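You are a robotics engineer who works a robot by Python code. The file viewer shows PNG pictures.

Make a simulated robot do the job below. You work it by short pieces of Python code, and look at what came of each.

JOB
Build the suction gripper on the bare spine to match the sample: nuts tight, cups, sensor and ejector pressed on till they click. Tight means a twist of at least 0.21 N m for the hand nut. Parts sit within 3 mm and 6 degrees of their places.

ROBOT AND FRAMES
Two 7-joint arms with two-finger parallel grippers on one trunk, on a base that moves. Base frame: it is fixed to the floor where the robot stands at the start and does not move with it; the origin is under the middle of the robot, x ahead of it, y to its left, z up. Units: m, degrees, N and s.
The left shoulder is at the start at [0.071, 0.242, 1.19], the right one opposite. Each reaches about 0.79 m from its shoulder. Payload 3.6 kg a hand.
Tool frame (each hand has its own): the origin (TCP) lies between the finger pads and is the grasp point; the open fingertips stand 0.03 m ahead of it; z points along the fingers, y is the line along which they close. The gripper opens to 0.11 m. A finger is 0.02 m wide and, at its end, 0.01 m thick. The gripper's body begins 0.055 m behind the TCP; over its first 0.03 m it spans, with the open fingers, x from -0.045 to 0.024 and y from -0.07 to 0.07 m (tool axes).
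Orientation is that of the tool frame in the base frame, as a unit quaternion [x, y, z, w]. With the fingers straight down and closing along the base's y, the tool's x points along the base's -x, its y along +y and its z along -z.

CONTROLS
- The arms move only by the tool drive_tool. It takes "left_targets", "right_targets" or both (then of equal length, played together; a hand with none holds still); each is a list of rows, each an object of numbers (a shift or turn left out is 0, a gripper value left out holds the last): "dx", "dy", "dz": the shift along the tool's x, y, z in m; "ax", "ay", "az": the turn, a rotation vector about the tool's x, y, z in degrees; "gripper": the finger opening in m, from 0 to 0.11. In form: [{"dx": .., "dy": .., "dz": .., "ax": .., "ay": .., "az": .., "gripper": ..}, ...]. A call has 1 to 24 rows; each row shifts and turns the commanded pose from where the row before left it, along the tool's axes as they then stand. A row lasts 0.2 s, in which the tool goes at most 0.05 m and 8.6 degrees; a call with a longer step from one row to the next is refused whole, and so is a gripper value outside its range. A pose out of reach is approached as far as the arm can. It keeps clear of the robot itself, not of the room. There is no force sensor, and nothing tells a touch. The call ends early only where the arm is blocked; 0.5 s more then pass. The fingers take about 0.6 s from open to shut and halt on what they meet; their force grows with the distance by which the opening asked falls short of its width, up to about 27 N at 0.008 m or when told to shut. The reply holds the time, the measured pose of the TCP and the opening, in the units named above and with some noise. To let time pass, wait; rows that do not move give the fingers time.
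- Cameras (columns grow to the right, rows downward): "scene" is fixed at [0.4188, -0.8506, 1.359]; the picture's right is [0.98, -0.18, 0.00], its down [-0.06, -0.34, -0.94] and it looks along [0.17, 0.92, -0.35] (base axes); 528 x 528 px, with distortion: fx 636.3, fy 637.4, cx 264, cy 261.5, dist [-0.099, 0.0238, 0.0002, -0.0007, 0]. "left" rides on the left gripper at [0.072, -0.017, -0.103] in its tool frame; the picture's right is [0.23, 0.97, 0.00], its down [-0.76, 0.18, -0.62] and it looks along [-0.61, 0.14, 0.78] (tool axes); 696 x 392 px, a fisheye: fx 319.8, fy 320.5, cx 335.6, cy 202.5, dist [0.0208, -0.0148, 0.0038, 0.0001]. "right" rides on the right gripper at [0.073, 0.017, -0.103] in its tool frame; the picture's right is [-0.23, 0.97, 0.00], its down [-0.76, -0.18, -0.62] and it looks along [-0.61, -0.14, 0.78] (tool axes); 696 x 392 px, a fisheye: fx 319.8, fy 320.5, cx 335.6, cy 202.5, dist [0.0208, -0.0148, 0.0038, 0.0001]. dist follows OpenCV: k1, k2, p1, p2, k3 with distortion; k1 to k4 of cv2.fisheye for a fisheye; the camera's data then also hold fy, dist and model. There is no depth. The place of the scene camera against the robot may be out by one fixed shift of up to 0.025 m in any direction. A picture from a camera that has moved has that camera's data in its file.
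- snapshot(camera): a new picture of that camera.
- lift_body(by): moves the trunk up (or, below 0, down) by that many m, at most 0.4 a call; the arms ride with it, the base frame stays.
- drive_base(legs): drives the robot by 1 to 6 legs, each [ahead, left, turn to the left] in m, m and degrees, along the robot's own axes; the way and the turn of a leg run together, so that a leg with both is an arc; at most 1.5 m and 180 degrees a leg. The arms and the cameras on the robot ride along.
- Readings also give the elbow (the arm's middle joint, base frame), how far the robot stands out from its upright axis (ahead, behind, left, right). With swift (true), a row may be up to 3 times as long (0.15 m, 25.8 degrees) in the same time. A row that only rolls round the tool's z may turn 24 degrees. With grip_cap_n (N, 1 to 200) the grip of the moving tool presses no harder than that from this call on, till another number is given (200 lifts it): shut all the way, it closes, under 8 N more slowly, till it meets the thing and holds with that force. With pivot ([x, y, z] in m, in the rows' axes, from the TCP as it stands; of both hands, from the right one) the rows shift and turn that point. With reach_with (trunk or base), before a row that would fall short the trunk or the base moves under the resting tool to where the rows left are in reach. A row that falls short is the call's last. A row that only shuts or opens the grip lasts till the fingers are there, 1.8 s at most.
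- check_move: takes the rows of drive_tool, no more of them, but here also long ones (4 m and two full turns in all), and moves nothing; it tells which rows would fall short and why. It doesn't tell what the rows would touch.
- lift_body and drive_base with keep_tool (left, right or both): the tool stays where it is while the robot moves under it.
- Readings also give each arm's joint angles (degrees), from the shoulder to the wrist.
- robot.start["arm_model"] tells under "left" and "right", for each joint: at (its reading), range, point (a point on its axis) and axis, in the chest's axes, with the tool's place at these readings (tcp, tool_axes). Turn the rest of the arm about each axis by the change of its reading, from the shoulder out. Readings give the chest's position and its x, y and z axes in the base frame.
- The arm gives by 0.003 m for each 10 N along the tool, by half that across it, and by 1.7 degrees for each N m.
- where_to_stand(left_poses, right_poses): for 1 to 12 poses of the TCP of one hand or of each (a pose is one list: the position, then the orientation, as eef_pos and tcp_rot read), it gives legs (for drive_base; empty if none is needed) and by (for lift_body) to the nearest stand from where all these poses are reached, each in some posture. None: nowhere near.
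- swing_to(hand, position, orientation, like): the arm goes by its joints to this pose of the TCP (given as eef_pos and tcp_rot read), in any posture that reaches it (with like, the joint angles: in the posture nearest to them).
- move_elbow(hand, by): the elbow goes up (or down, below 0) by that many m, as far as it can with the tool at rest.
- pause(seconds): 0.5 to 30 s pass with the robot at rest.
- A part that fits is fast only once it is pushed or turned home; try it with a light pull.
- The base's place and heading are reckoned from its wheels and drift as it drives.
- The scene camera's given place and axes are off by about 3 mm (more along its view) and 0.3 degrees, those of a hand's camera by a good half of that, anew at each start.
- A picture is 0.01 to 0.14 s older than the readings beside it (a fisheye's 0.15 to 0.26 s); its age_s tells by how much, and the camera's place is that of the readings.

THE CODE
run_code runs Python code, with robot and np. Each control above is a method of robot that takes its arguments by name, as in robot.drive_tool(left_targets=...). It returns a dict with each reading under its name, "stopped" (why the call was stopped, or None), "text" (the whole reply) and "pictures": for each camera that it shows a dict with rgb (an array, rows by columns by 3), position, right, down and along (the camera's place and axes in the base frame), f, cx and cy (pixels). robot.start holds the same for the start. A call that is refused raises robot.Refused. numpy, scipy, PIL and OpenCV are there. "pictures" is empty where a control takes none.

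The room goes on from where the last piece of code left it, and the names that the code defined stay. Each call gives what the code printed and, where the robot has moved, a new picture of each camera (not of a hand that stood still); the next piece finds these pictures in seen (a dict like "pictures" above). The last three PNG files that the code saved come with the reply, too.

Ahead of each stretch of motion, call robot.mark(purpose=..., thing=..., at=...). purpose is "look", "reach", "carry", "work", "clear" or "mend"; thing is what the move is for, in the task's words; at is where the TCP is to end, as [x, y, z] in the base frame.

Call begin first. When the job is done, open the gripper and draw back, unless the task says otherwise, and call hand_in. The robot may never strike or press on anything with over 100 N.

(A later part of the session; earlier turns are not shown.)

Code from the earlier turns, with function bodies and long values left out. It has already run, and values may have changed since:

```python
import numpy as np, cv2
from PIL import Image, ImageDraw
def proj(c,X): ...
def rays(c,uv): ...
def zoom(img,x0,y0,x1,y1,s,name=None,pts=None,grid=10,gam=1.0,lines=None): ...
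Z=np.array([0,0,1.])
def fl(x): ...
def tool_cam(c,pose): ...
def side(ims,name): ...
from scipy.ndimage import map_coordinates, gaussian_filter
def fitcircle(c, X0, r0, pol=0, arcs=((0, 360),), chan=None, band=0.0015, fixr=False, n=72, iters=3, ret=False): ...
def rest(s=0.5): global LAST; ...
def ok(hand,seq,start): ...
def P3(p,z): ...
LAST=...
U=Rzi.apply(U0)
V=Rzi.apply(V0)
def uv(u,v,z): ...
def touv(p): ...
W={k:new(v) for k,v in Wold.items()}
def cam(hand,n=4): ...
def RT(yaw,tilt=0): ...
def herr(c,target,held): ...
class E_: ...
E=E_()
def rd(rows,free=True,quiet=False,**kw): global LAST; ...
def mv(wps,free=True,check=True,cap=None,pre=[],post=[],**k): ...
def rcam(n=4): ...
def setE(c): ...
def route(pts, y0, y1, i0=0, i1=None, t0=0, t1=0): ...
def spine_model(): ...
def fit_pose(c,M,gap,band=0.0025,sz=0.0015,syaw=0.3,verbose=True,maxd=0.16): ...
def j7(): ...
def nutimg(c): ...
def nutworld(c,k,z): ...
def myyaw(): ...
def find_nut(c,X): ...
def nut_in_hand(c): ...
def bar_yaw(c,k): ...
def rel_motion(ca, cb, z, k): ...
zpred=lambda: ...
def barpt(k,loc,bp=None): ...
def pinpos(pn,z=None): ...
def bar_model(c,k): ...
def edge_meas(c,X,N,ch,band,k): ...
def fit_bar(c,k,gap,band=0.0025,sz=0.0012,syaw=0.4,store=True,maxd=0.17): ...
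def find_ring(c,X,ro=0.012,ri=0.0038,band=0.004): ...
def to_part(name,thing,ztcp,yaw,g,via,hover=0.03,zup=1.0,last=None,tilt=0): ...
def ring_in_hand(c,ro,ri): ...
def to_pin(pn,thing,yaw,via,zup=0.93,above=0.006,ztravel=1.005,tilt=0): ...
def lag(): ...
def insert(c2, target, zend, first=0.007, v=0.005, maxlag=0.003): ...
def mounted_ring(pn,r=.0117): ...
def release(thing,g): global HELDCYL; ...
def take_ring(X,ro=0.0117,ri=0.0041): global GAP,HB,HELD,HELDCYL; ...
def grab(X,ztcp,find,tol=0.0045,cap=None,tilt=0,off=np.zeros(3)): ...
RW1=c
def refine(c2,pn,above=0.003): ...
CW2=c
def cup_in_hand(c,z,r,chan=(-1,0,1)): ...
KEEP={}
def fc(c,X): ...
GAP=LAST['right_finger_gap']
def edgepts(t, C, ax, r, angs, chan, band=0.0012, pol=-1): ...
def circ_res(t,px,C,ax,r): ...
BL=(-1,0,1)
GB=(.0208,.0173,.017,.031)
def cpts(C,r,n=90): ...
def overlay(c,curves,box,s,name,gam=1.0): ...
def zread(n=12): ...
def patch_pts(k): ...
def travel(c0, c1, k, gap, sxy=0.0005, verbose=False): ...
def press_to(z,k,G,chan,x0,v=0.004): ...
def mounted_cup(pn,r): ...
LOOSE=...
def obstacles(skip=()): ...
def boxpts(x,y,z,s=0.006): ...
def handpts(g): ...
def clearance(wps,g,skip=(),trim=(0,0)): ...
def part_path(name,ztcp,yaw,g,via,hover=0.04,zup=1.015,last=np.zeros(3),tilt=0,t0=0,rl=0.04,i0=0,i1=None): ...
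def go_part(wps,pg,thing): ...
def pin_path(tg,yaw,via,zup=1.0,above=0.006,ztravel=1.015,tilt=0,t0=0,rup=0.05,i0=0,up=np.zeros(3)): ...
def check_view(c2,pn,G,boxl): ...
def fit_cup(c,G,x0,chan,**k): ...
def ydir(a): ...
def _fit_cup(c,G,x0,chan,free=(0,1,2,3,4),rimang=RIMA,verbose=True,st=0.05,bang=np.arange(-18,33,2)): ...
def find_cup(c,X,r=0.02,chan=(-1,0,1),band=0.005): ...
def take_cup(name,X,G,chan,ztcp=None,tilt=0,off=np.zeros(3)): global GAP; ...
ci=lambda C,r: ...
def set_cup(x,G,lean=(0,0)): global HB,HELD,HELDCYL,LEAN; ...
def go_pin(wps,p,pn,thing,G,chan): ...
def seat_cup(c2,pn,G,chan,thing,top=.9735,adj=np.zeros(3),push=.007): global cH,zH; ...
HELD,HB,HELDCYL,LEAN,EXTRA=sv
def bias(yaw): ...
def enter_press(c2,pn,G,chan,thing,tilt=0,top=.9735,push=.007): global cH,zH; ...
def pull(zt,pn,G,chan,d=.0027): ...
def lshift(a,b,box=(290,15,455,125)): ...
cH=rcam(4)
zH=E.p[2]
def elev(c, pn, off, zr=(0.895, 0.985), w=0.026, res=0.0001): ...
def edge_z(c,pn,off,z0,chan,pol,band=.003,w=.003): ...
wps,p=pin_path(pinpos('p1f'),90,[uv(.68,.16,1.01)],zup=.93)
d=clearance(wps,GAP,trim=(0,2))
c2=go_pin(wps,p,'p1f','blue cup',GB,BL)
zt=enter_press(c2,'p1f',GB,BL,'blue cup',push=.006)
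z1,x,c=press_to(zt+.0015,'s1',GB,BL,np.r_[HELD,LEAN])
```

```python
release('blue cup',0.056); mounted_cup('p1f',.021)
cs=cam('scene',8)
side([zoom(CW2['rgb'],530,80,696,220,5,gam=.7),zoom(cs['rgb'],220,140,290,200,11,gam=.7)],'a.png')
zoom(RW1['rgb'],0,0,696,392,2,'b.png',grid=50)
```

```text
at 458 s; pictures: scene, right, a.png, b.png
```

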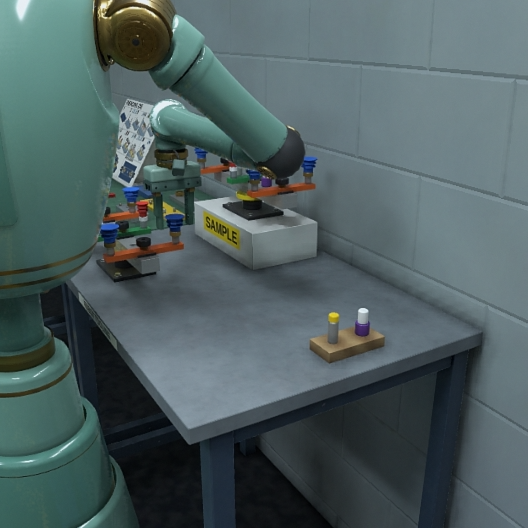

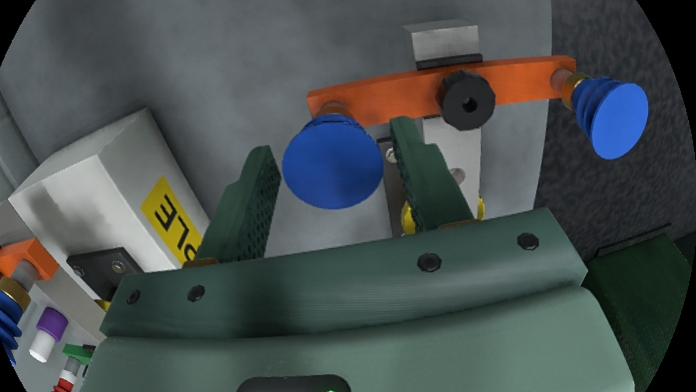

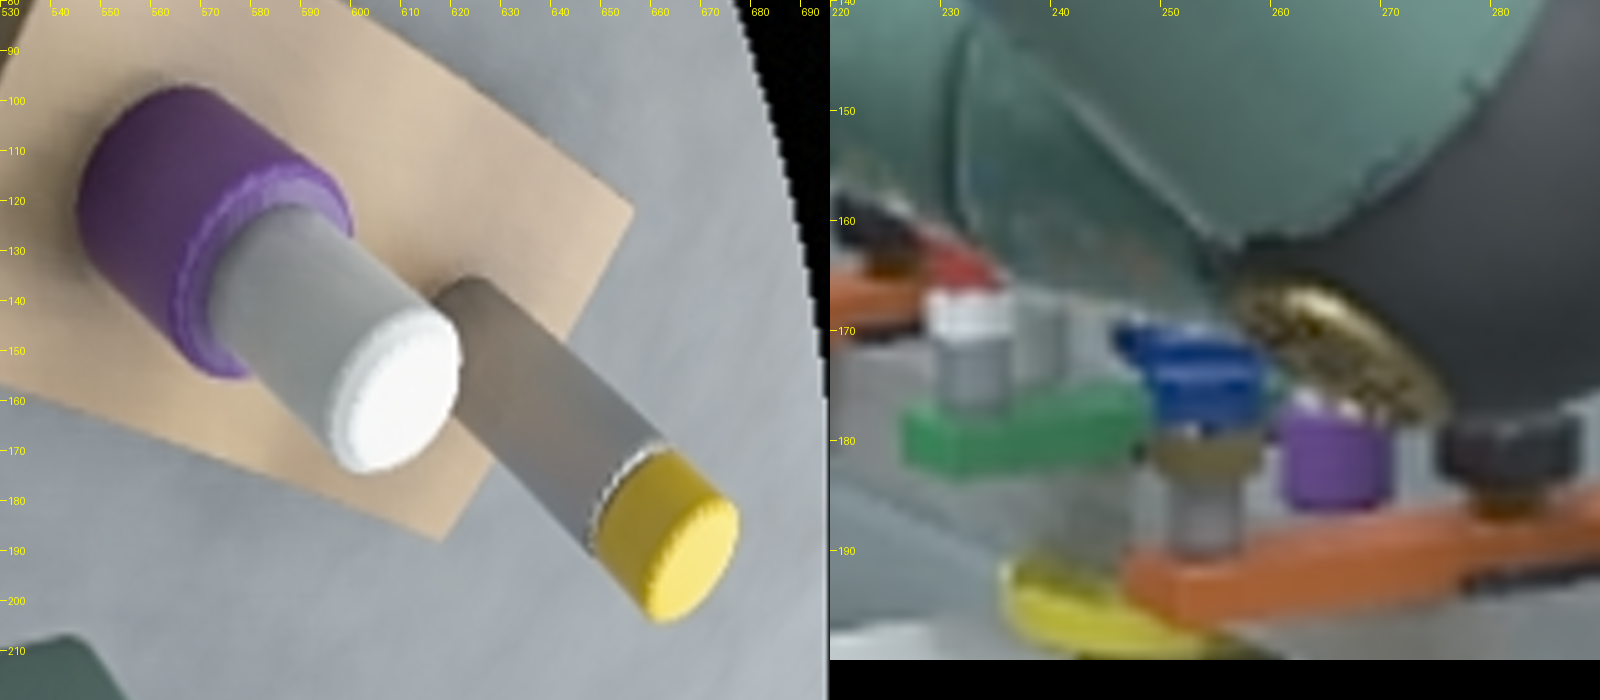

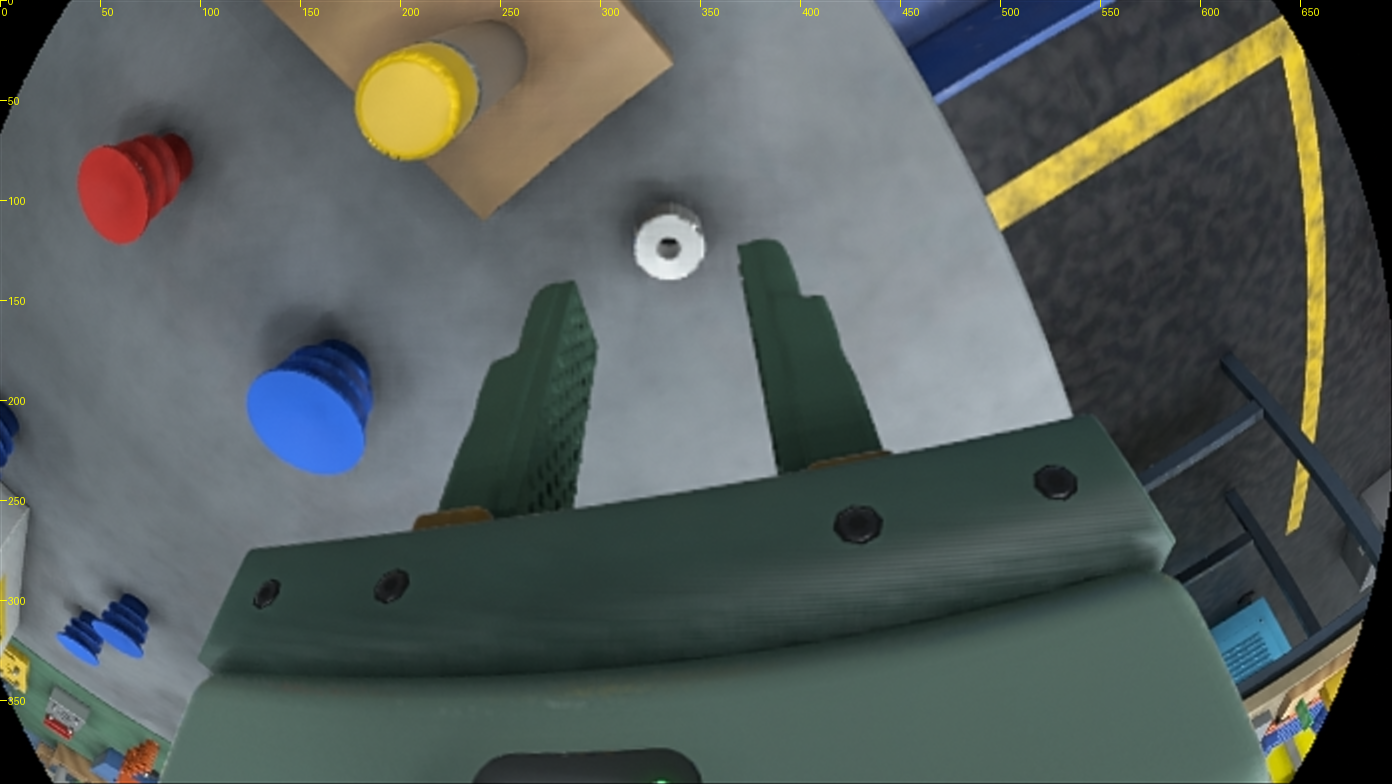

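```python
def tri2(obs):
    A=np.zeros((3,3)); b=np.zeros(3)
    for c,px in obs:
        d=rays(c,np.array([px],float))[0]; d/=np.linalg.norm(d); M=np.eye(3)-np.outer(d,d); A+=M; b+=M@np.array(c['position'])
    X=np.linalg.solve(A,b); return X,[np.round(proj(c,X)[0]-px,1) for c,px in obs]
X,e=tri2([(CW2,(668.3,192)),(RW1,(203.5,53))]); print(touv(X),e); W['sen']=X
X,e=tri2([(CW2,(610.5,159)),(cs,(362.8,310))]); print(touv(X),e)
X,e=tri2([(CW2,(668.3,192)),(cs,(333.5,314.5))]); print(touv(X),e)
X,e=tri2([(CW2,(618,188)),(RW1,(242.5,109))]); print('block corner',touv(X),e)
X,e=tri2([(CW2,(657,122)),(RW1,(336.5,32))]); print('block corner',touv(X),e)
ZGS=.882
wps,pg=part_path('sen',ZGS,120,.056,[uv(.72,.12,1.01)],zup=1.02,hover=.055,last=0.003*U+0.03*V)
wps[1]['g']=.036; wps[-2]['p']=wps[-2]['p']-[0,0,.012]
d=clearance(wps,.056,skip=('sen',),trim=(1,0)); d=clearance(wps+[dict(p=pg,R=RT(120))],.036,skip=('sen',),trim=(4,0))
print(ok('right',[(w['p'],w['R']) for w in wps]+[(pg,RT(120))],(E.p,E.R)))
```

```text
[ 0.7177 -0.1627  0.8925] [array([ 0. , -0.1]), array([-0.1,  0.1])]
[ 0.7799 -0.1617  0.8859] [array([0.4, 1.9]), array([0.3, 0.4])]
[ 0.7162 -0.1619  0.8926] [array([0.3, 1.6]), array([0.3, 0.5])]
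block corner [ 0.6901 -0.133   0.841 ] [array([ 0.1, -0.5]), array([-0.5,  0.6])]
block corner [ 0.69   -0.192   0.8413] [array([ 0.1, -0.2]), array([-0.2,  0.2])]
15 rows; nearest: [('spine', 0.61, 0.27, 7, 'row', 1, [0.0, 0.03, 0.03]), ('ej', 0.78, -0.16, 26, 'row', 14, [0.01, -0.04, 0.03]), ('spine', 0.54, 0.27, 35, 'row', 1, [0.0, 0.04, 0.03]), ('spine', 0.45, 0.26, 51, 'row', 1, [-0.01, 0.03, 0.03]), ('sample cup', 0.81, 0.27, 56, 'row', 4, [-0.04, -0.07, -0.06])]
16 rows; nearest: [('block', 0.68, -0.2, 12, 'row', 15, [-0.01, 0.02, 0.03]), ('ej', 0.78, -0.16, 14, 'row', 14, [0.01, -0.04, 0.01]), ('spine', 0.61, 0.27, 49, 'row', 4, [-0.01, 0.03, 0.03]), ('sample cup', 0.81, 0.27, 56, 'row', 4, [-0.04, -0.07, -0.06]), ('sample bars', 0.79, 0.25, 72, 'row', 4, [-0.04, -0.07, -0.06])]
ok
at 458 s; pictures: scene
```

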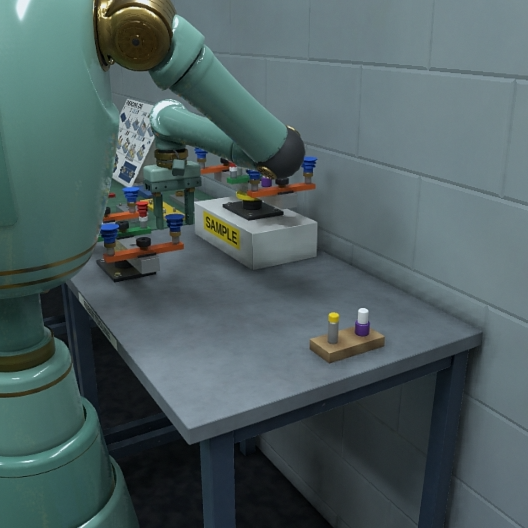

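```python
c=go_part(wps,pg,'sensor'); CS1=c
YL=(1,1,-2)
def find_top(c,X,r,chan,pol=-1,band=0.003,half=100):
    p,R=c['hand']; a0=np.degrees(np.arctan2(*R.apply([1,0,0])[[1,0]]))+180+13*0
    d=X-np.array(c['position']); a0=np.degrees(np.arctan2(d[1],d[0]))
    a,r1,e1=fitcircle(c,X,r,pol,chan=chan,band=band,arcs=((a0-half,a0+half),))
    a,r1,e1=fitcircle(c,a,r1,pol,chan=chan,band=0.001,arcs=((a0-half,a0+half),))
    print('  top',touv(a),round(r1*1e3,2),round(e1,2)); return a,e1
X,e=find_top(c,P3(W['sen'],.8918),.0085,YL,half=90)
zoom(c['rgb'],290,50,380,150,8,'a.png',gam=.8)
```

```text
t 461.2 rows 15 est [ 0.7188 -0.1617  0.9366] ypr [120.04   0.03  -0.08] read-est [0.4 0.4 0.3] cam-est [ 0.8  0.7 -0.8] drot [ 0.17 -0.06  0.09] gap 0.0356 q [25, 109, -112, 114, 18, -7, 9] cz 1.3497
elbow [ 0.7105 -0.1704  1.4169]
  top [ 0.7169 -0.1619  0.8918] 8.56 0.03
at 462 s; pictures: scene, right, a.png
```

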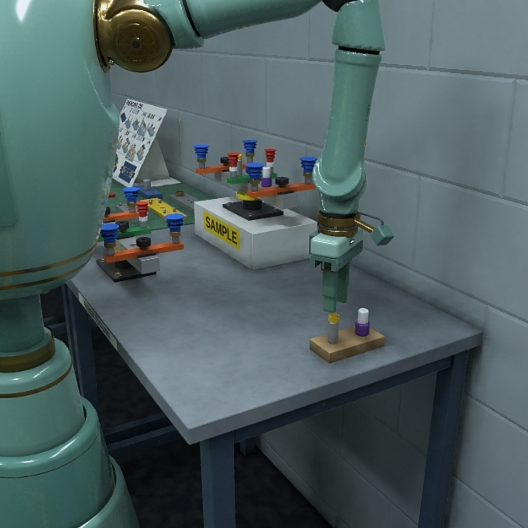

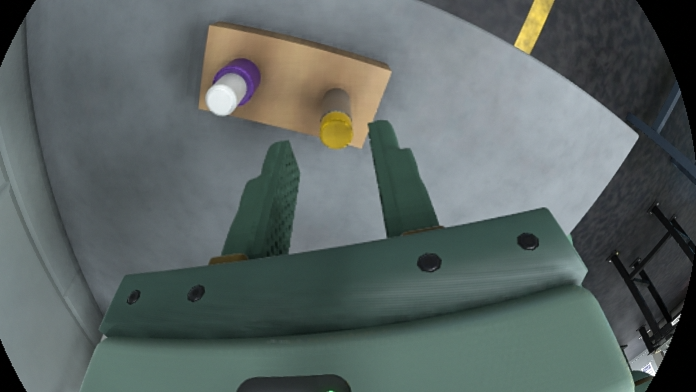

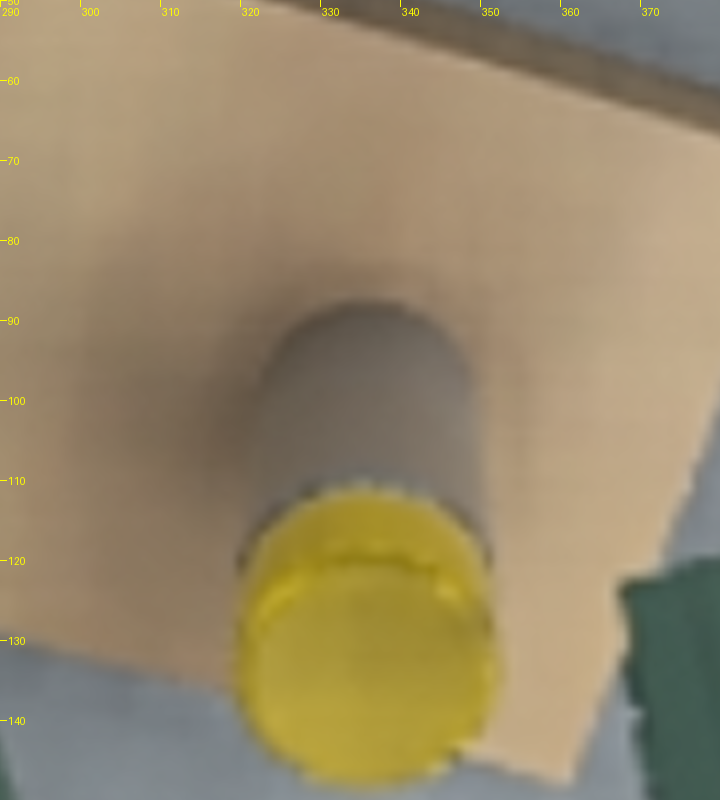

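```python
d=X-np.array(c['position']); a0=np.degrees(np.arctan2(d[1],d[0]))
a,r1,e1=fitcircle(c,P3(X,.8415),.009,1,chan=(1,0,-1),band=.002,arcs=((a0+100,a0+260),)); print('foot',touv(a),r1*1e3,e1)
a,r1,e1=fitcircle(c,P3(X,.8415),.009,1,band=.002,arcs=((a0+100,a0+260),)); print('foot',touv(a),r1*1e3,e1)
Xe,e=find_top(c,P3(W['ej'],.8852),.009,(1,1,1),half=85)
```

```text
foot [ 0.7169 -0.1614  0.8415] 9.02696374708558 0.051702094973287635
foot [ 0.7169 -0.1616  0.8415] 8.918187370221446 0.048064695376624694
  top [ 0.7804 -0.1621  0.8852] 8.94 0.1
at 462 s; pictures: none, as the robot has not moved
```

```python
XS=uv(.7169,-.1617,.8918); W['ej']=P3(Xe,.886)
def fs(c,X): KEEP['open']=c; return find_top(c,X,.0085,YL,band=.004,half=85)
pg=P3(XS,ZGS); R=RT(myyaw())
mv([dict(p=pg+[0,0,.04],R=R,r=.003,v=0.02),dict(p=pg+[0,0,.012],R=R,v=0.02),dict(p=pg,R=R,v=0.012)]); rest()
c=rcam(3); X2,e=fs(c,XS); print('moved by',np.round((X2-XS)*1e3,1)); assert np.linalg.norm(X2-XS)<.0035 and e<.3
rd([dict(gripper=0.0)],free=False); GAP=LAST['right_finger_gap']; LOOSE.pop('sen')
c=rcam(4); CS2=c
side([zoom(KEEP['open']['rgb'],280,95,385,230,6,gam=.7),zoom(c['rgb'],280,95,385,230,6,gam=.7)],'a.png')
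```

```text
t 463.2 rows 5 est [ 0.7172 -0.1618  0.882 ] ypr [120.07   0.    -0.03] read-est [ 0.4 -0.7  1. ] cam-est [ 0.6  0.3 -1.2] drot [ 0.06 -0.05  0.07] gap 0.0356 q [46, 100, -132, 105, 11, -9, 18] cz 1.3497
  top [ 0.7169 -0.1617  0.8918] 8.34 0.04
moved by [0. 0. 0.]
t 464.2 rows 1 est [ 0.7172 -0.1618  0.882 ] ypr [120.07   0.    -0.03] read-est [ 0.6 -0.2 -0.4] cam-est [ 1.1  0.1 -0.7] drot [ 0.   -0.07  0.09] gap 0.017 q [45, 100, -132, 105, 11, -9, 18] cz 1.3497
at 464 s; pictures: scene, right, a.png
```

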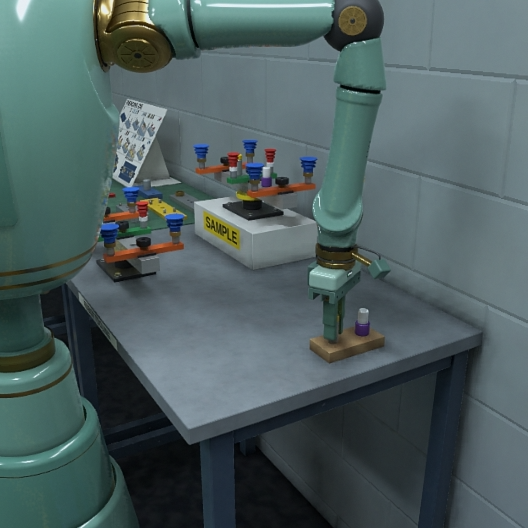

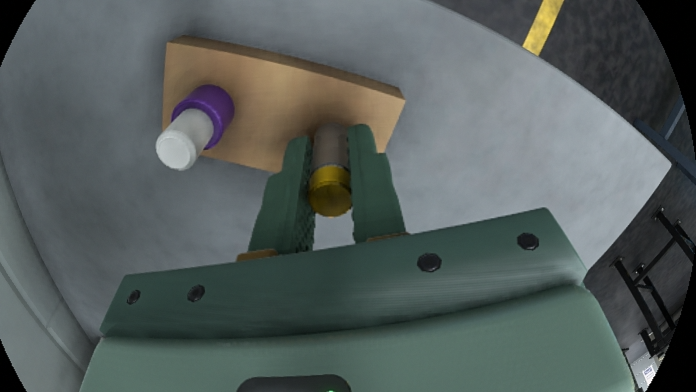

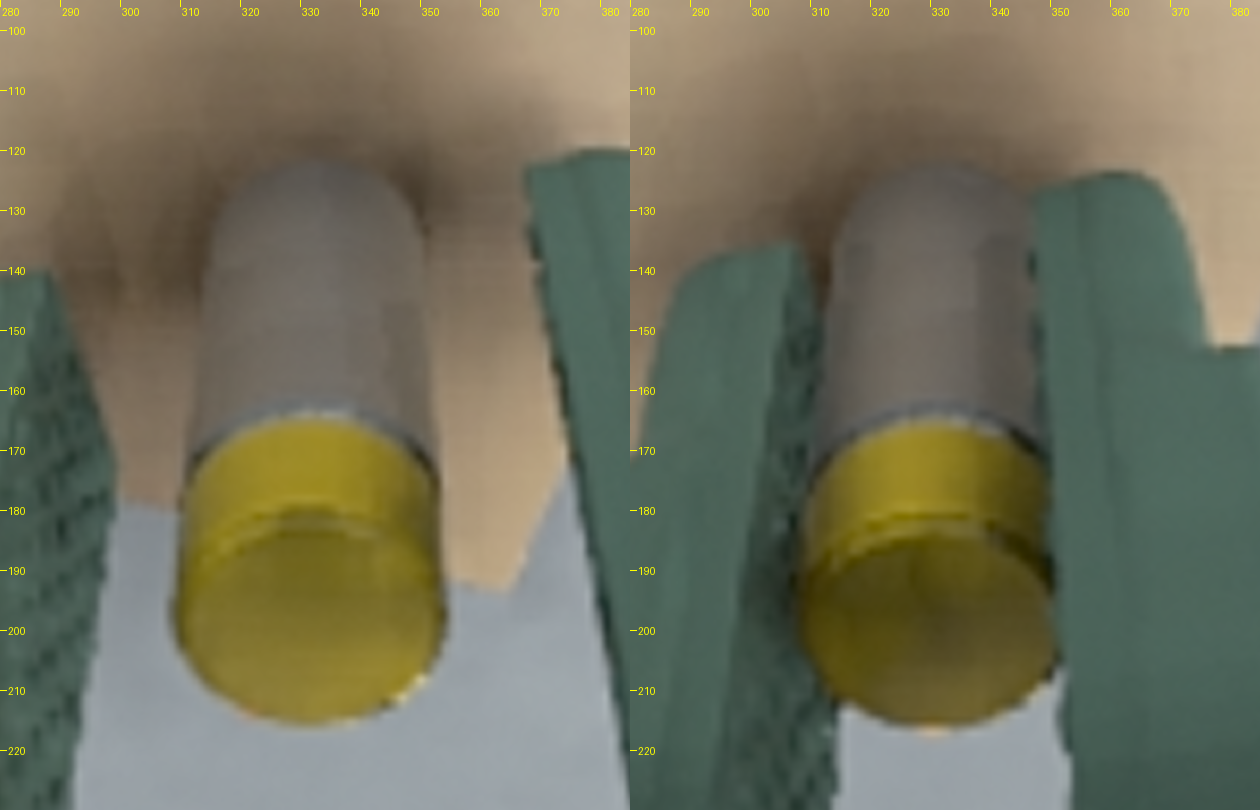

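```python
robot.mark(purpose='carry',thing='sensor',at=fl(P3(W['hS'],.9423)))
mv([dict(p=E.p+[0,0,.02],R=E.R,v=0.01),dict(p=E.p+[0,0,.042],R=E.R,v=0.02)],free=False); rest()
c=rcam(8); CS3=c; cs=cam('scene',8); CSS3=cs
side([zoom(c['rgb'],280,85,385,230,6,gam=.7),zoom(cs['rgb'],305,280,385,365,10,gam=.7)],'a.png')
```

```text
t 465.6 rows 5 est [ 0.7172 -0.1618  0.924 ] ypr [120.07   0.    -0.03] read-est [-0.   1.8  0.7] cam-est [ 0.3  1.6 -0.1] drot [ 0.03 -0.06  0.1 ] gap 0.017 q [29, 107, -115, 112, 17, -8, 11] cz 1.3497
at 466 s; pictures: scene, right, a.png
```

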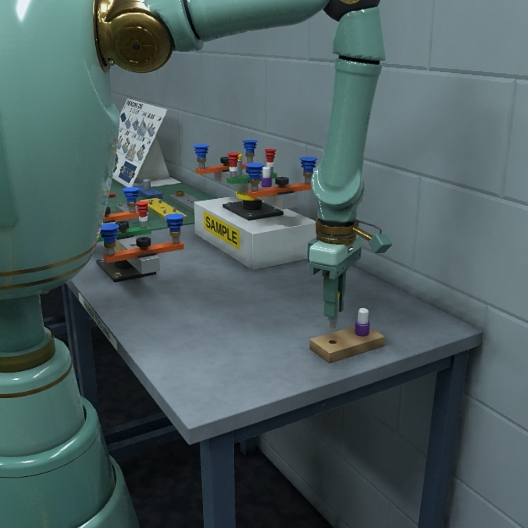

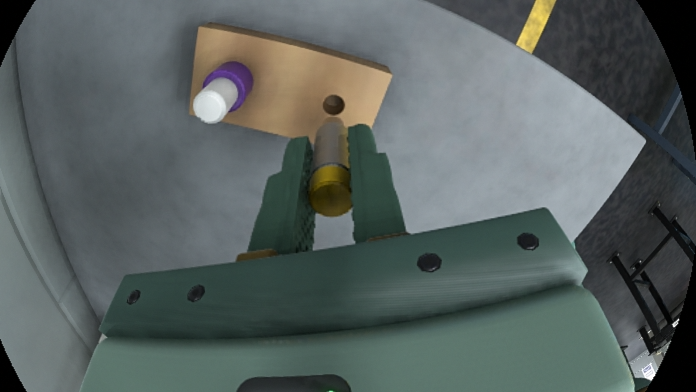

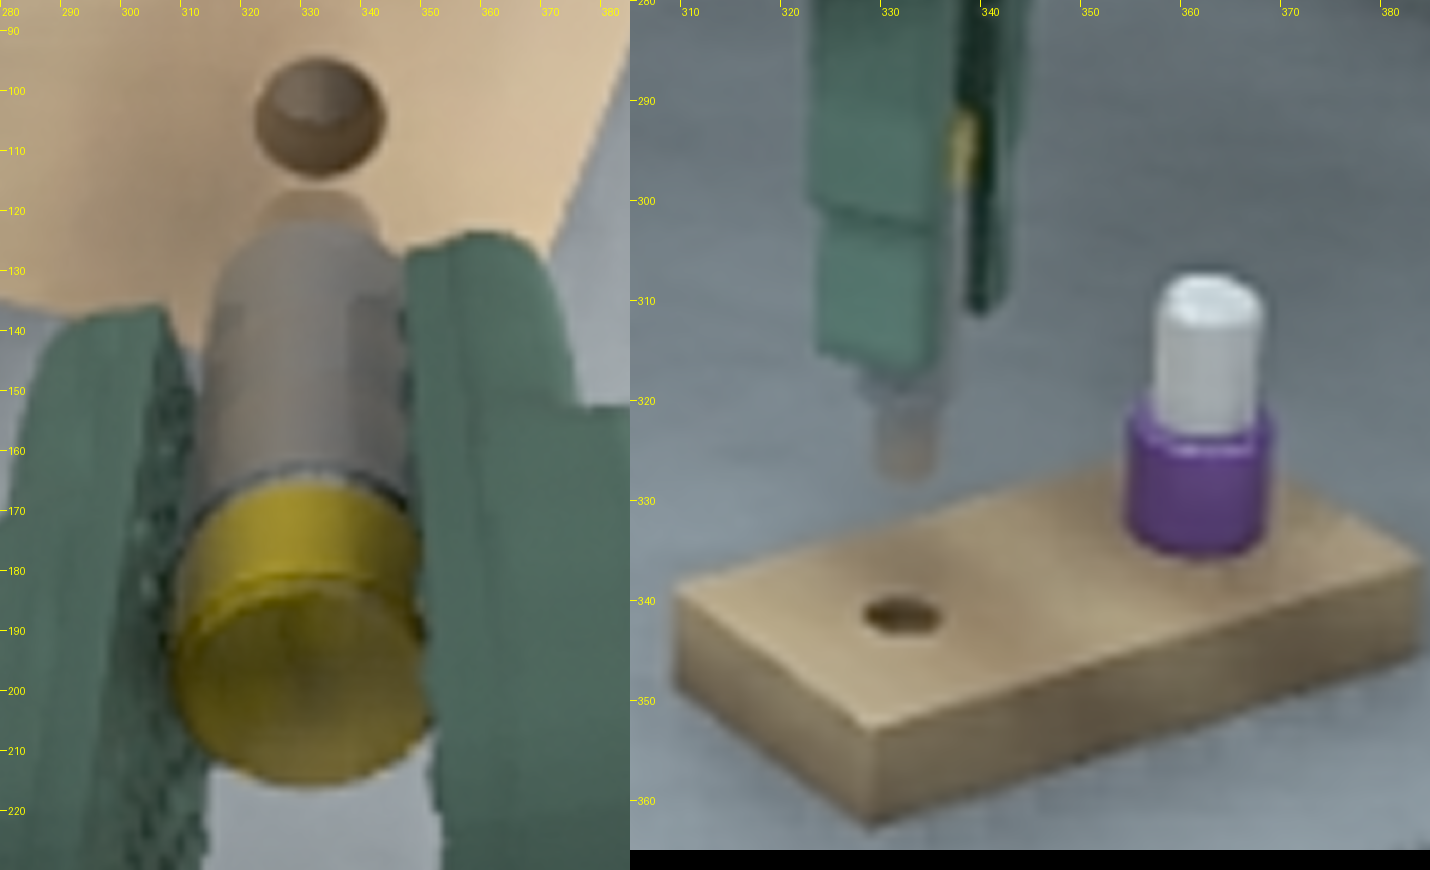

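```python
q0=proj(cs,P3(XS,.841))[0]; q1=proj(cs,P3(XS,.871))[0]; print(q0,q1,(q0[1]-q1[1])/30)
s=(q0[1]-q1[1])/30; print('tip above block',14.7/s,'plug',42-14.7/s)
t=tool_cam(c,c['hand'])
for L in (.012,.014,.016):
    a,r1,e1=fitcircle(t,[0,0,.0408+L],.0058,1,band=.0015,arcs=((-35,62),)); print(L,np.round(a*1e3,2),round(r1*1e3,2),round(e1,2))
    a,r1,e1=fitcircle(t,[0,0,.0408+L],.0058,1,band=.0015,arcs=((-35,62),),fixr=True); print('  fix',np.round(a*1e3,2),round(r1*1e3,2),round(e1,2))
for cc in (KEEP['open'],CS2,c):
    t=tool_cam(cc,cc['hand'])
    a,r1,e1=fitcircle(t,[0,0,.0405],.009,1,chan=(1,0,-1),band=.0015,arcs=((-45,60),),fixr=True); print('body foot',np.round(a*1e3,2),round(r1*1e3,2),round(e1,2))
    a,r1,e1=fitcircle(t,[0,0,-.0098],.0084,-1,chan=YL,band=.0015,arcs=((140,240),),fixr=True); print('cap',np.round(a*1e3,2),round(r1*1e3,2),round(e1,2))
a,r1,e1=fitcircle(c,P3(XS,.841),.0065,1,band=.002); print('block hole',touv(a),r1*1e3,e1)
```

```text
[332.88901955 341.98534548] [333.57749847 326.29288921] 0.5230818756862315
tip above block 28.10267509405685 plug 13.897324905943151
0.012 [-1.03 -0.12 52.8 ] 7.13 0.09
  fix [ 0.33  0.36 52.8 ] 5.8 0.15
0.014 [-1.93 -0.32 54.8 ] 7.18 0.12
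  fix [-0.5   0.17 54.8 ] 5.8 0.16
0.016 [-2.84 -0.57 56.8 ] 7.26 0.13
  fix [-1.34 -0.02 56.8 ] 5.8 0.16
body foot [-0.42  0.12 40.5 ] 9.0 0.06
cap [-0.27  0.22 -9.8 ] 8.4 0.05
body foot [-0.51 -0.17 40.5 ] 9.0 0.05
cap [-0.58 -0.16 -9.8 ] 8.4 0.1
body foot [-0.5   0.06 40.5 ] 9.0 0.04
cap [-0.48  0.06 -9.8 ] 8.4 0.06
block hole [ 0.7173 -0.1628  0.841 ] 6.7452215655699845 0.09542024483016692
at 466 s; pictures: none, as the robot has not moved
```

```python
HELD=np.array([-.0005,.00005,-.0098]); HB=np.array([-.0005,.00005,.0545]); LEAN=np.zeros(2)
HELDCYL=[(HB[0],HB[1],.0092,-.0105,.0405),(HB[0],HB[1],.006,.0405,.0545)]
R=RT(90); p=W['hS']-R.apply(HB)+[0,0,.009]
pts=[dict(p=P3(E.p,.935)+0.01*V,r=0.01),dict(p=uv(.715,.14,1.0),r=0.1),dict(p=uv(.675,.455,1.03),r=0.07),dict(p=P3(p,1.025),r=0.03),dict(p=p,v=0.015)]
wps=route(pts,myyaw(),90,0,2)
d=clearance(wps+[dict(p=p-[0,0,.009],R=R)],GAP,trim=(0,2)); 
print(ok('right',[(w['p'],w['R']) for w in wps]+[(p-[0,0,.032],R)],(E.p,E.R)))
```

```text
24 rows; nearest: [('sample cup', 0.81, 0.27, 19, 'row', 11, [0.02, -0.07, -0.06]), ('spine', 0.52, 0.23, 24, 'row', 21, [0.01, 0.0, 0.05]), ('block', 0.68, -0.2, 29, 'row', 0, [-0.0, 0.01, 0.05]), ('ej', 0.78, -0.16, 31, 'row', 0, [0.01, -0.02, 0.03]), ('spine', 0.59, 0.41, 38, 'row', 17, [0.01, 0.0, 0.04])]
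ok
at 466 s; pictures: scene
```

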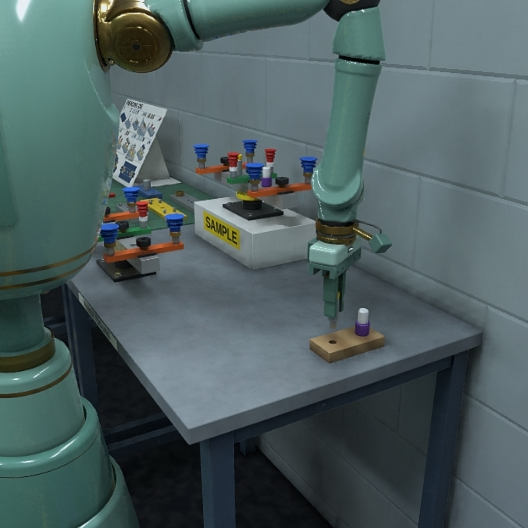

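```python
pts=[dict(p=P3(E.p,.935)+0.01*V,r=0.01),dict(p=uv(.695,.15,1.005),r=0.1),dict(p=uv(.66,.46,1.035),r=0.06),dict(p=P3(p,1.03),r=0.03),dict(p=p,v=0.015)]
wps=route(pts,myyaw(),90,0,2)
d=clearance(wps+[dict(p=p-[0,0,.009],R=R)],GAP,trim=(0,2)); assert d>.02
mv(wps); rest(); print('elbow',touv(LAST['right_elbow']))
c=rcam(8); c2=fit_pose(c,spine_model(),GAP); herr(c2,W['hS'],HB)
def plug_view(c2,hole,rh,rp,L,rb,name='a.png'):
    cl=cam('left',10); p,R=c2['hand']; T=p+R.apply(HB); B=T+[0,0,L]
    cu=[cpts(W[hole],rh,30),cpts(T,rp,30),cpts(B,rb,30)]; q=proj(cl,W[hole])[0].astype(int)
    a=overlay(cl,cu,(q[0]-18,q[1]-14,q[0]+18,q[1]+40),16,None,.7); b=overlay(c2,cu,(300,90,365,150),14,None,.7)
    side([Image.fromarray(a),Image.fromarray(b)],name); return cl
cl=plug_view(c2,'hS',.0064,.0058,.014,.009)
```

```text
24 rows; nearest: [('spine', 0.52, 0.23, 24, 'row', 21, [0.01, 0.0, 0.05]), ('block', 0.68, -0.2, 29, 'row', 0, [-0.0, 0.01, 0.05]), ('ej', 0.78, -0.16, 31, 'row', 0, [0.01, -0.02, 0.03]), ('spine', 0.61, 0.27, 33, 'row', 11, [-0.01, 0.02, 0.03]), ('sample cup', 0.81, 0.27, 36, 'row', 11, [0.02, -0.07, -0.06])]
t 471.2 rows 23 est [0.5377 0.4779 0.9647] ypr [90.15  0.01  0.11] read-est [-0.2 -0.3  0.6] cam-est [-0.1  0.5 -0.6] drot [-0.05  0.17  0.25] gap 0.017 q [52, 14, -64, 75, 86, -113, 59] cz 1.3523
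elbow [0.6278 0.2043 1.1638]
fix u,v,z,yaw [ 0.7   0.74 -0.61 -0.11] sd [0.09 0.25 0.56] n 51 rms 0.13 {'hS': (20, 0.02), 'e-10.43': (17, -0.01), 'e10.43': (14, 0.05)}
held - target (u,v,z) mm [0.03 1.33 8.33] yaw 90.05
at 472 s; pictures: scene, right, a.png
```

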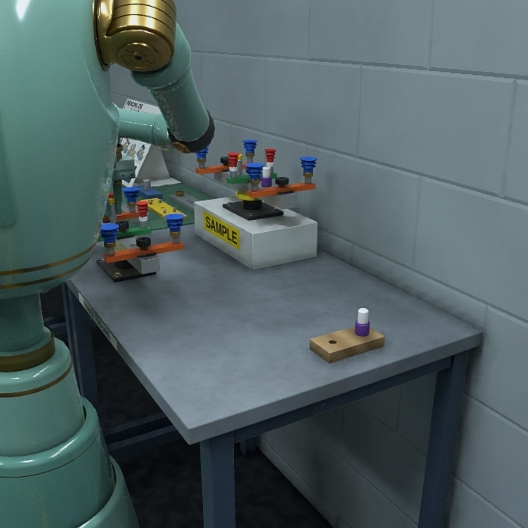

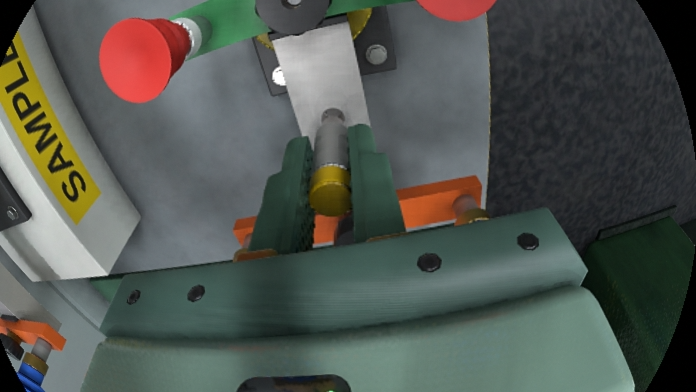

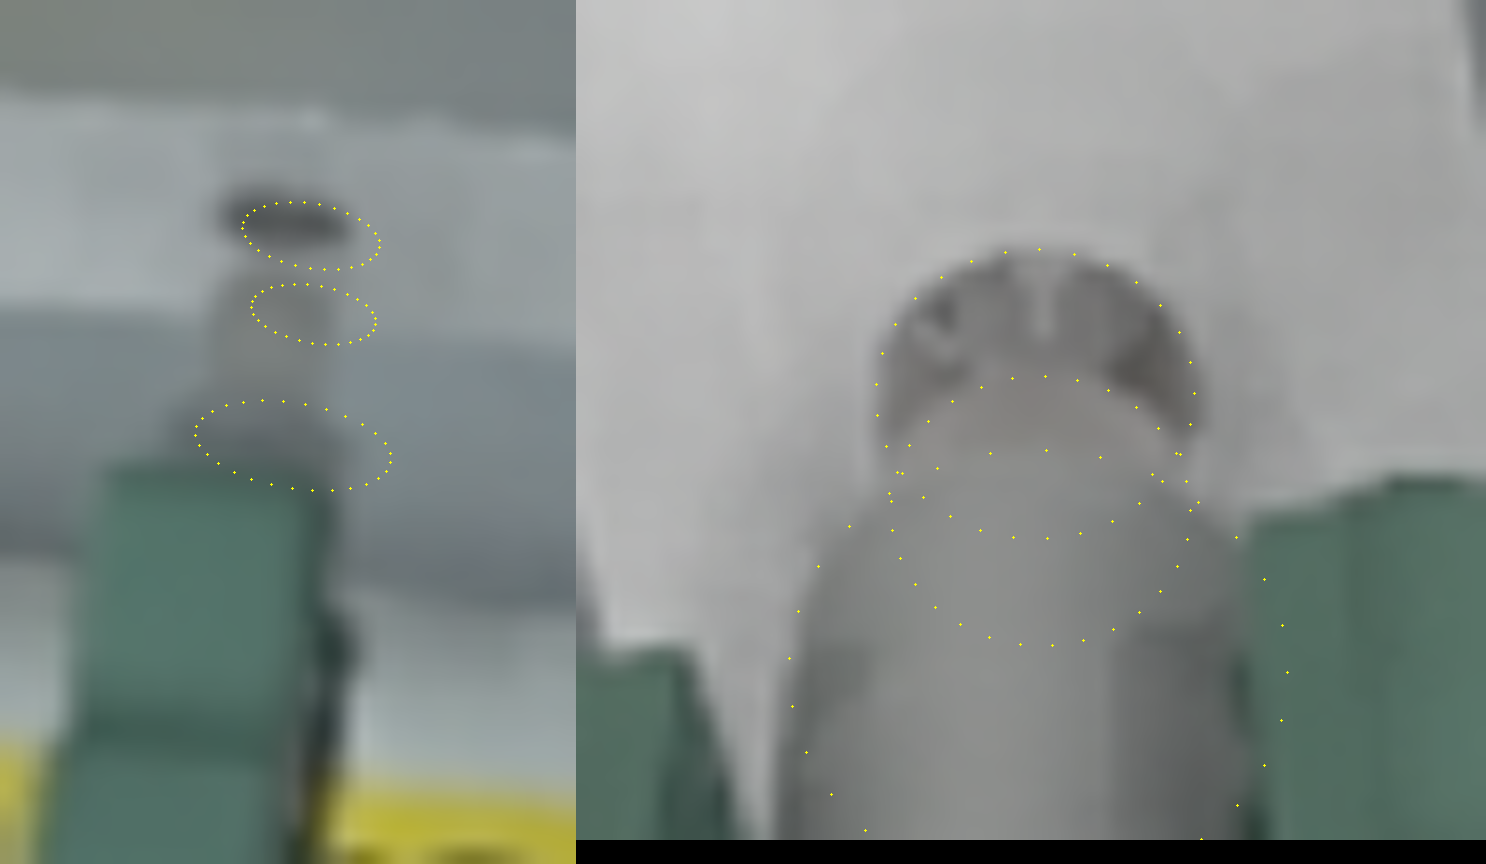

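```python
def elevp(c,C,off,zr,w=.016,res=.00005):
    d=np.array(c['position'])-C; d[2]=0; d/=np.linalg.norm(d); h=np.cross(Z,d); h*=np.sign(h@V)
    zs=np.arange(zr[1],zr[0],-res); xs=np.arange(-w,w,res)
    Xs=P3(C,0)+d*off+xs[None,:,None]*h+zs[:,None,None]*Z; q=proj(c,Xs.reshape(-1,3))
    im=np.stack([map_coordinates(c['rgb'][...,j].astype(np.float32),[q[:,1],q[:,0]],order=3,mode='nearest') for j in range(3)],1).reshape(len(zs),len(xs),3)
    return im,zs,xs
def show_elev(c,C,name='a.png',zr=(.892,.935)):
    im,zs,xs=elevp(c,C,0,zr); lo,hi=np.percentile(im,[1,99]); I=Image.fromarray((np.clip((im-lo)/(hi-lo),0,1)*255).astype(np.uint8)); d=ImageDraw.Draw(I)
    for z in np.arange(.895,zr[1],.005): y=(zr[1]-z)/.00005; d.line([(0,y),(30,y)],fill=(255,255,0)); d.text((32,y-5),'%.3f'%z,fill=(255,255,0))
    for x in np.arange(-.015,.016,.005): X_=(x+.016)/.00005; d.line([(X_,0),(X_,20)],fill=(255,255,0)); d.text((X_+2,20),'%d'%round(x*1e3),fill=(255,255,0))
    I.save(name); return im,zs,xs
im,zs,xs=show_elev(cl,W['hS'])
def edges_at(z0,z1,chan):
    pr=(im[(zs>z0)&(zs<z1)]@np.array(chan,np.float32)).mean(0); g=np.gradient(gaussian_filter(pr,8)); n=len(xs)//2-40
    a=np.argmax(np.abs(g[:n])); b=n+np.argmax(np.abs(g[n:])); return np.round([xs[a]*1e3,xs[b]*1e3,(xs[a]+xs[b])*500],2),np.round([g[a],g[b]],2)
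print('hole',edges_at(.898,.9015,(1,1,1)))
for z0,z1 in ((.907,.910),(.909,.912),(.912,.916),(.915,.919)): print(z0,edges_at(z0,z1,(1,1,1)),edges_at(z0,z1,(1,0,-1)))
```

```text
hole (array([-8.4,  3.4, -2.5]), array([-3.02,  2.93], dtype=float32))
0.907 (array([-7.9 ,  3.25, -2.32]), array([-2.01,  1.58], dtype=float32)) (array([-7.25,  2.1 , -2.57]), array([ 0.08, -0.07], dtype=float32))
0.909 (array([-8.3 ,  3.35, -2.47]), array([-2.09,  1.55], dtype=float32)) (array([-7.9 ,  3.6 , -2.15]), array([ 0.1 , -0.09], dtype=float32))
0.912 (array([-8.  ,  3.65, -2.17]), array([-1.03,  0.8 ], dtype=float32)) (array([-7.65,  3.55, -2.05]), array([ 0.1 , -0.12], dtype=float32))
0.915 (array([-7.55,  3.65, -1.95]), array([-0.77,  0.8 ], dtype=float32)) (array([-7.55,  3.6 , -1.97]), array([ 0.09, -0.11], dtype=float32))
at 472 s; pictures: a.png
```

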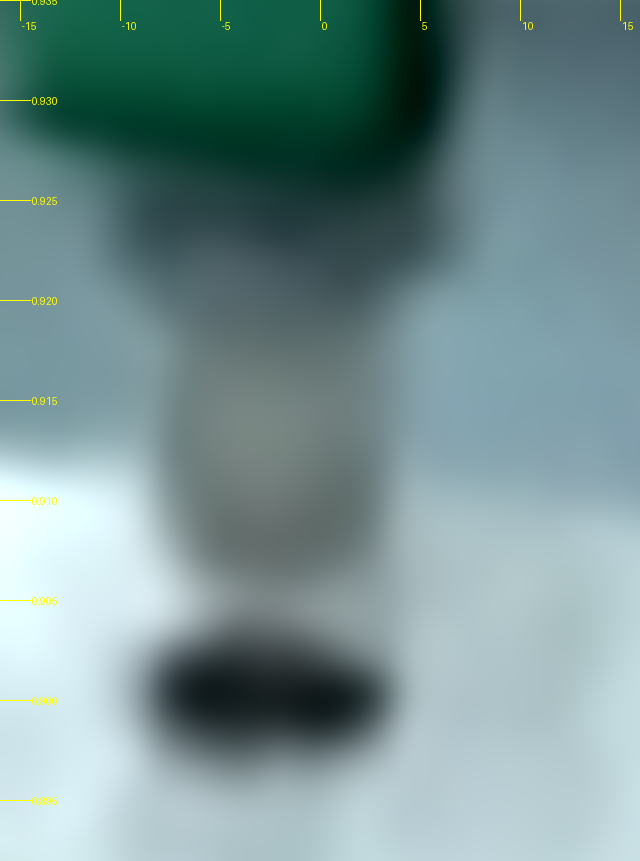

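```python
_patch=patch_pts
def patch_pts(k): return _patch(k) if isinstance(k,str) else np.concatenate([_patch(j) for j in k])
def top_in_hand(c,r,chan,z):
    t=tool_cam(c,c['hand']); a,r1,e1=fitcircle(t,[HELD[0],HELD[1],z],r,-1,chan=chan,band=.0025,arcs=((140,240),),fixr=True); return a
def step_to(z,ks,r,chan,xy=None,v=0.004):
    q=P3(E.p if xy is None else xy,z); mv([dict(p=q,R=E.R,v=v)],free=False); rest(); return report(ks,r,chan)
def report(ks,r,chan):
    c=rcam(3); tv,cm=travel(cH,c,ks,GAP); a=top_in_hand(c,r,chan,HELD[2]); zt=zH+tv[2]*1e-3
    print('>> cmd %.4f true %.4f give %.1f (read %.1f) | xy %s | top shift %s | foot z %.4f'%(E.p[2],zt,(zt-E.p[2])*1e3,lag()*1e3,np.round(tv[:2]-cm[:2],1),np.round((a-A0_)[:2]*1e3,2),zt-(HB[2]-PL)))
    return zt,c
R=RT(90); p=W['hS']-R.apply(HB); setE(c2); E.p=p+(0.0*U+0.5*V+8.5*Z)*1e-3; cH=rcam(4); zH=E.p[2]; A0_=top_in_hand(cH,.0084,YL,HELD[2]); PL=.014
mv([dict(p=p+[0,0,.003],R=R,r=0.001,v=0.005),dict(p=p-[0,0,.005],R=R,v=0.004)],free=False); rest()
zt,c=report(('s2','s3'),.0084,YL)
```

```text
t 472.9 rows 4 est [0.5383 0.4773 0.9508] ypr [90. -0.  0.] read-est [-0.6 -1.6  2.5] cam-est [-2.   1.   1.9] drot [0.03 0.12 0.18] gap 0.017 q [51, 13, -64, 74, 84, -110, 57] cz 1.3523
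>> cmd 0.9508 true 0.9532 give 2.4 (read 2.1) | xy [-0.4 -0.2] | top shift [4.23 3.35] | foot z 0.9127
at 473 s; pictures: scene, right
```

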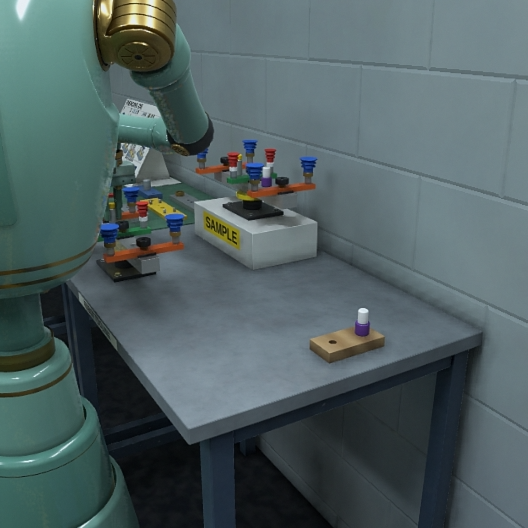

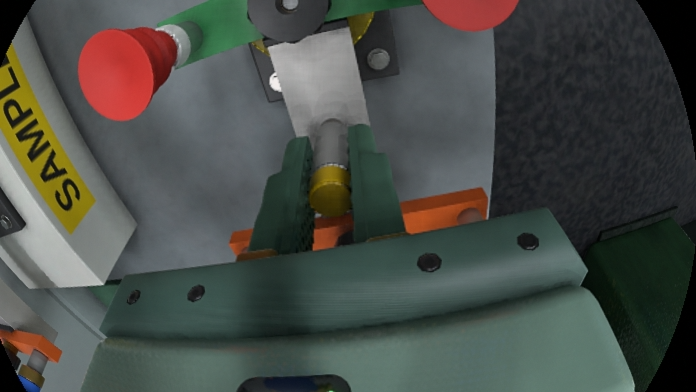

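```python
cl=cam('left',10); im,zs,xs=show_elev(cl,W['hS'],'b.png')
for z0,z1 in ((.899,.902),(.902,.905),(.905,.908),(.910,.914)): print(z0,edges_at(z0,z1,(1,1,1)))
side([zoom(cH['rgb'],295,100,370,225,7,gam=.8),zoom(c['rgb'],295,100,370,225,7,gam=.8)],'a.png')
```

```text
0.899 (array([-9.2 ,  3.25, -2.97]), array([-2.06,  1.79], dtype=float32))
0.902 (array([-9.15,  2.8 , -3.17]), array([-2.53,  1.26], dtype=float32))
0.905 (array([-9.1 ,  3.25, -2.92]), array([-2.76,  1.1 ], dtype=float32))
0.91 (array([-12.15,   5.2 ,  -3.47]), array([-2.22,  1.5 ], dtype=float32))
at 473 s; pictures: b.png, a.png
```

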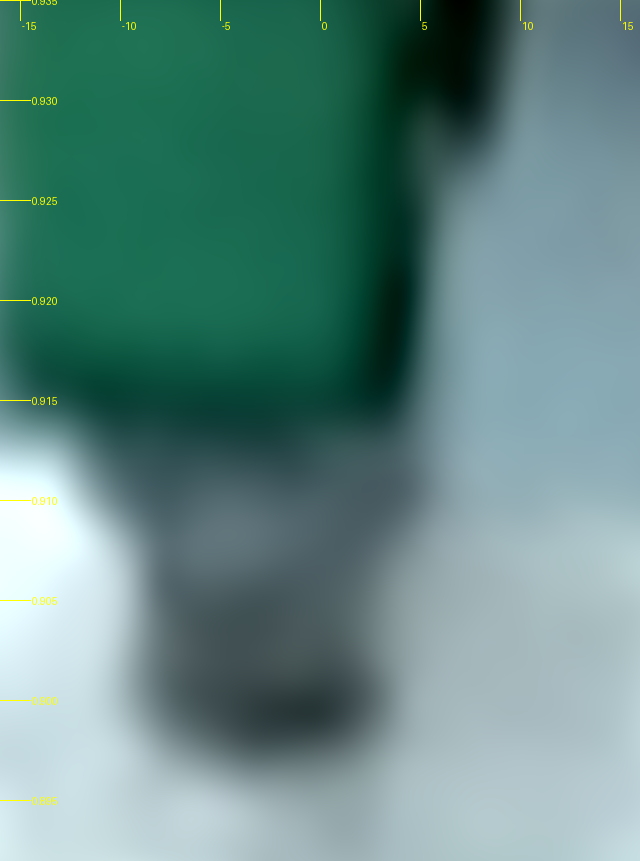

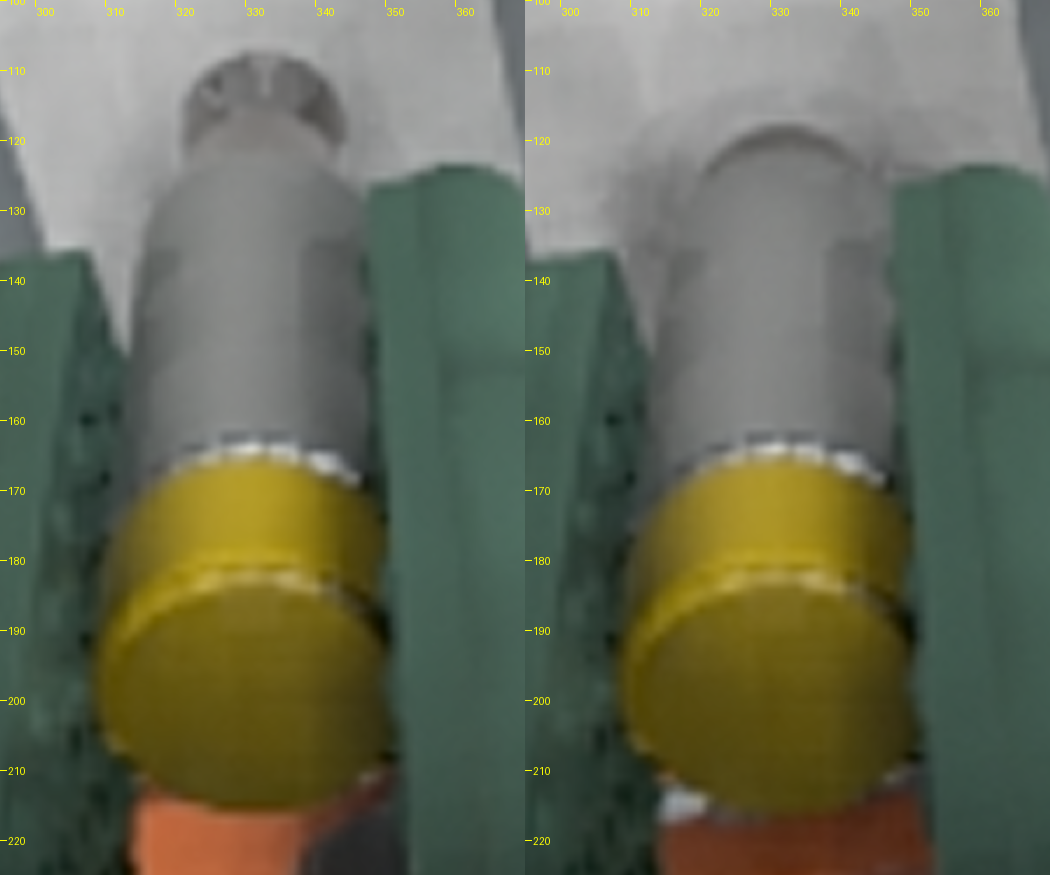

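```python
def inhand_shift(a,b,box=(316,155,346,205)):
    x0,y0,x1,y1=box; g=lambda c:cv2.GaussianBlur(np.log(c['rgb'].astype(np.float32)+10)[...,0]-np.log(c['rgb'].astype(np.float32)+10)[...,2],(0,0),1.0)[y0:y1,x0:x1]
    M=np.eye(2,3,dtype=np.float32)
    try: cc,M=cv2.findTransformECC(g(a),g(b),M,cv2.MOTION_TRANSLATION,(3,100,1e-6),None,1)
    except Exception: return None
    return np.round(M[:,2],2)
def report(ks,r=None,chan=None):
    c=rcam(3); tv,cm=travel(cH,c,ks,GAP); zt=zH+tv[2]*1e-3
    print('>> cmd %.4f true %.4f give %.1f (read %.1f) | xy %s | shift in hand px %s | foot z %.4f'%(E.p[2],zt,(zt-E.p[2])*1e3,lag()*1e3,np.round(tv[:2]-cm[:2],1),inhand_shift(cH,c,BOX),zt-(HB[2]-PL)))
    return zt,c
BOX=(316,155,346,205)
robot.mark(purpose='work',thing='sensor',at=fl(P3(E.p,.9418)))
zt,c=step_to(.9445,('s2','s3'),0,0)
assert zt<.950
zt,c=step_to(.9355,('s2','s3'),0,0)
cl=cam('left',10); im,zs,xs=show_elev(cl,W['hS'],'b.png')
```

```text
t 474.0 rows 2 est [0.5383 0.4773 0.9445] ypr [90. -0.  0.] read-est [0.5 0.3 2.2] cam-est [-0.6  0.6  1.9] drot [0.12 0.15 0.22] gap 0.017 q [51, 13, -64, 73, 83, -109, 56] cz 1.3523
>> cmd 0.9445 true 0.9480 give 3.5 (read 1.5) | xy [-0.3 -0.2] | shift in hand px [0.25 0.08] | foot z 0.9075
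t 475.3 rows 3 est [0.5383 0.4773 0.9355] ypr [90. -0.  0.] read-est [-0.1  0.3  7. ] cam-est [-0.2  0.5  5.8] drot [0.05 0.18 0.21] gap 0.017 q [51, 13, -64, 72, 82, -108, 55] cz 1.3525
>> cmd 0.9355 true 0.9448 give 9.3 (read 6.4) | xy [-0.2  0.2] | shift in hand px [0.7  0.24] | foot z 0.9043
at 476 s; pictures: scene, right, b.png
```

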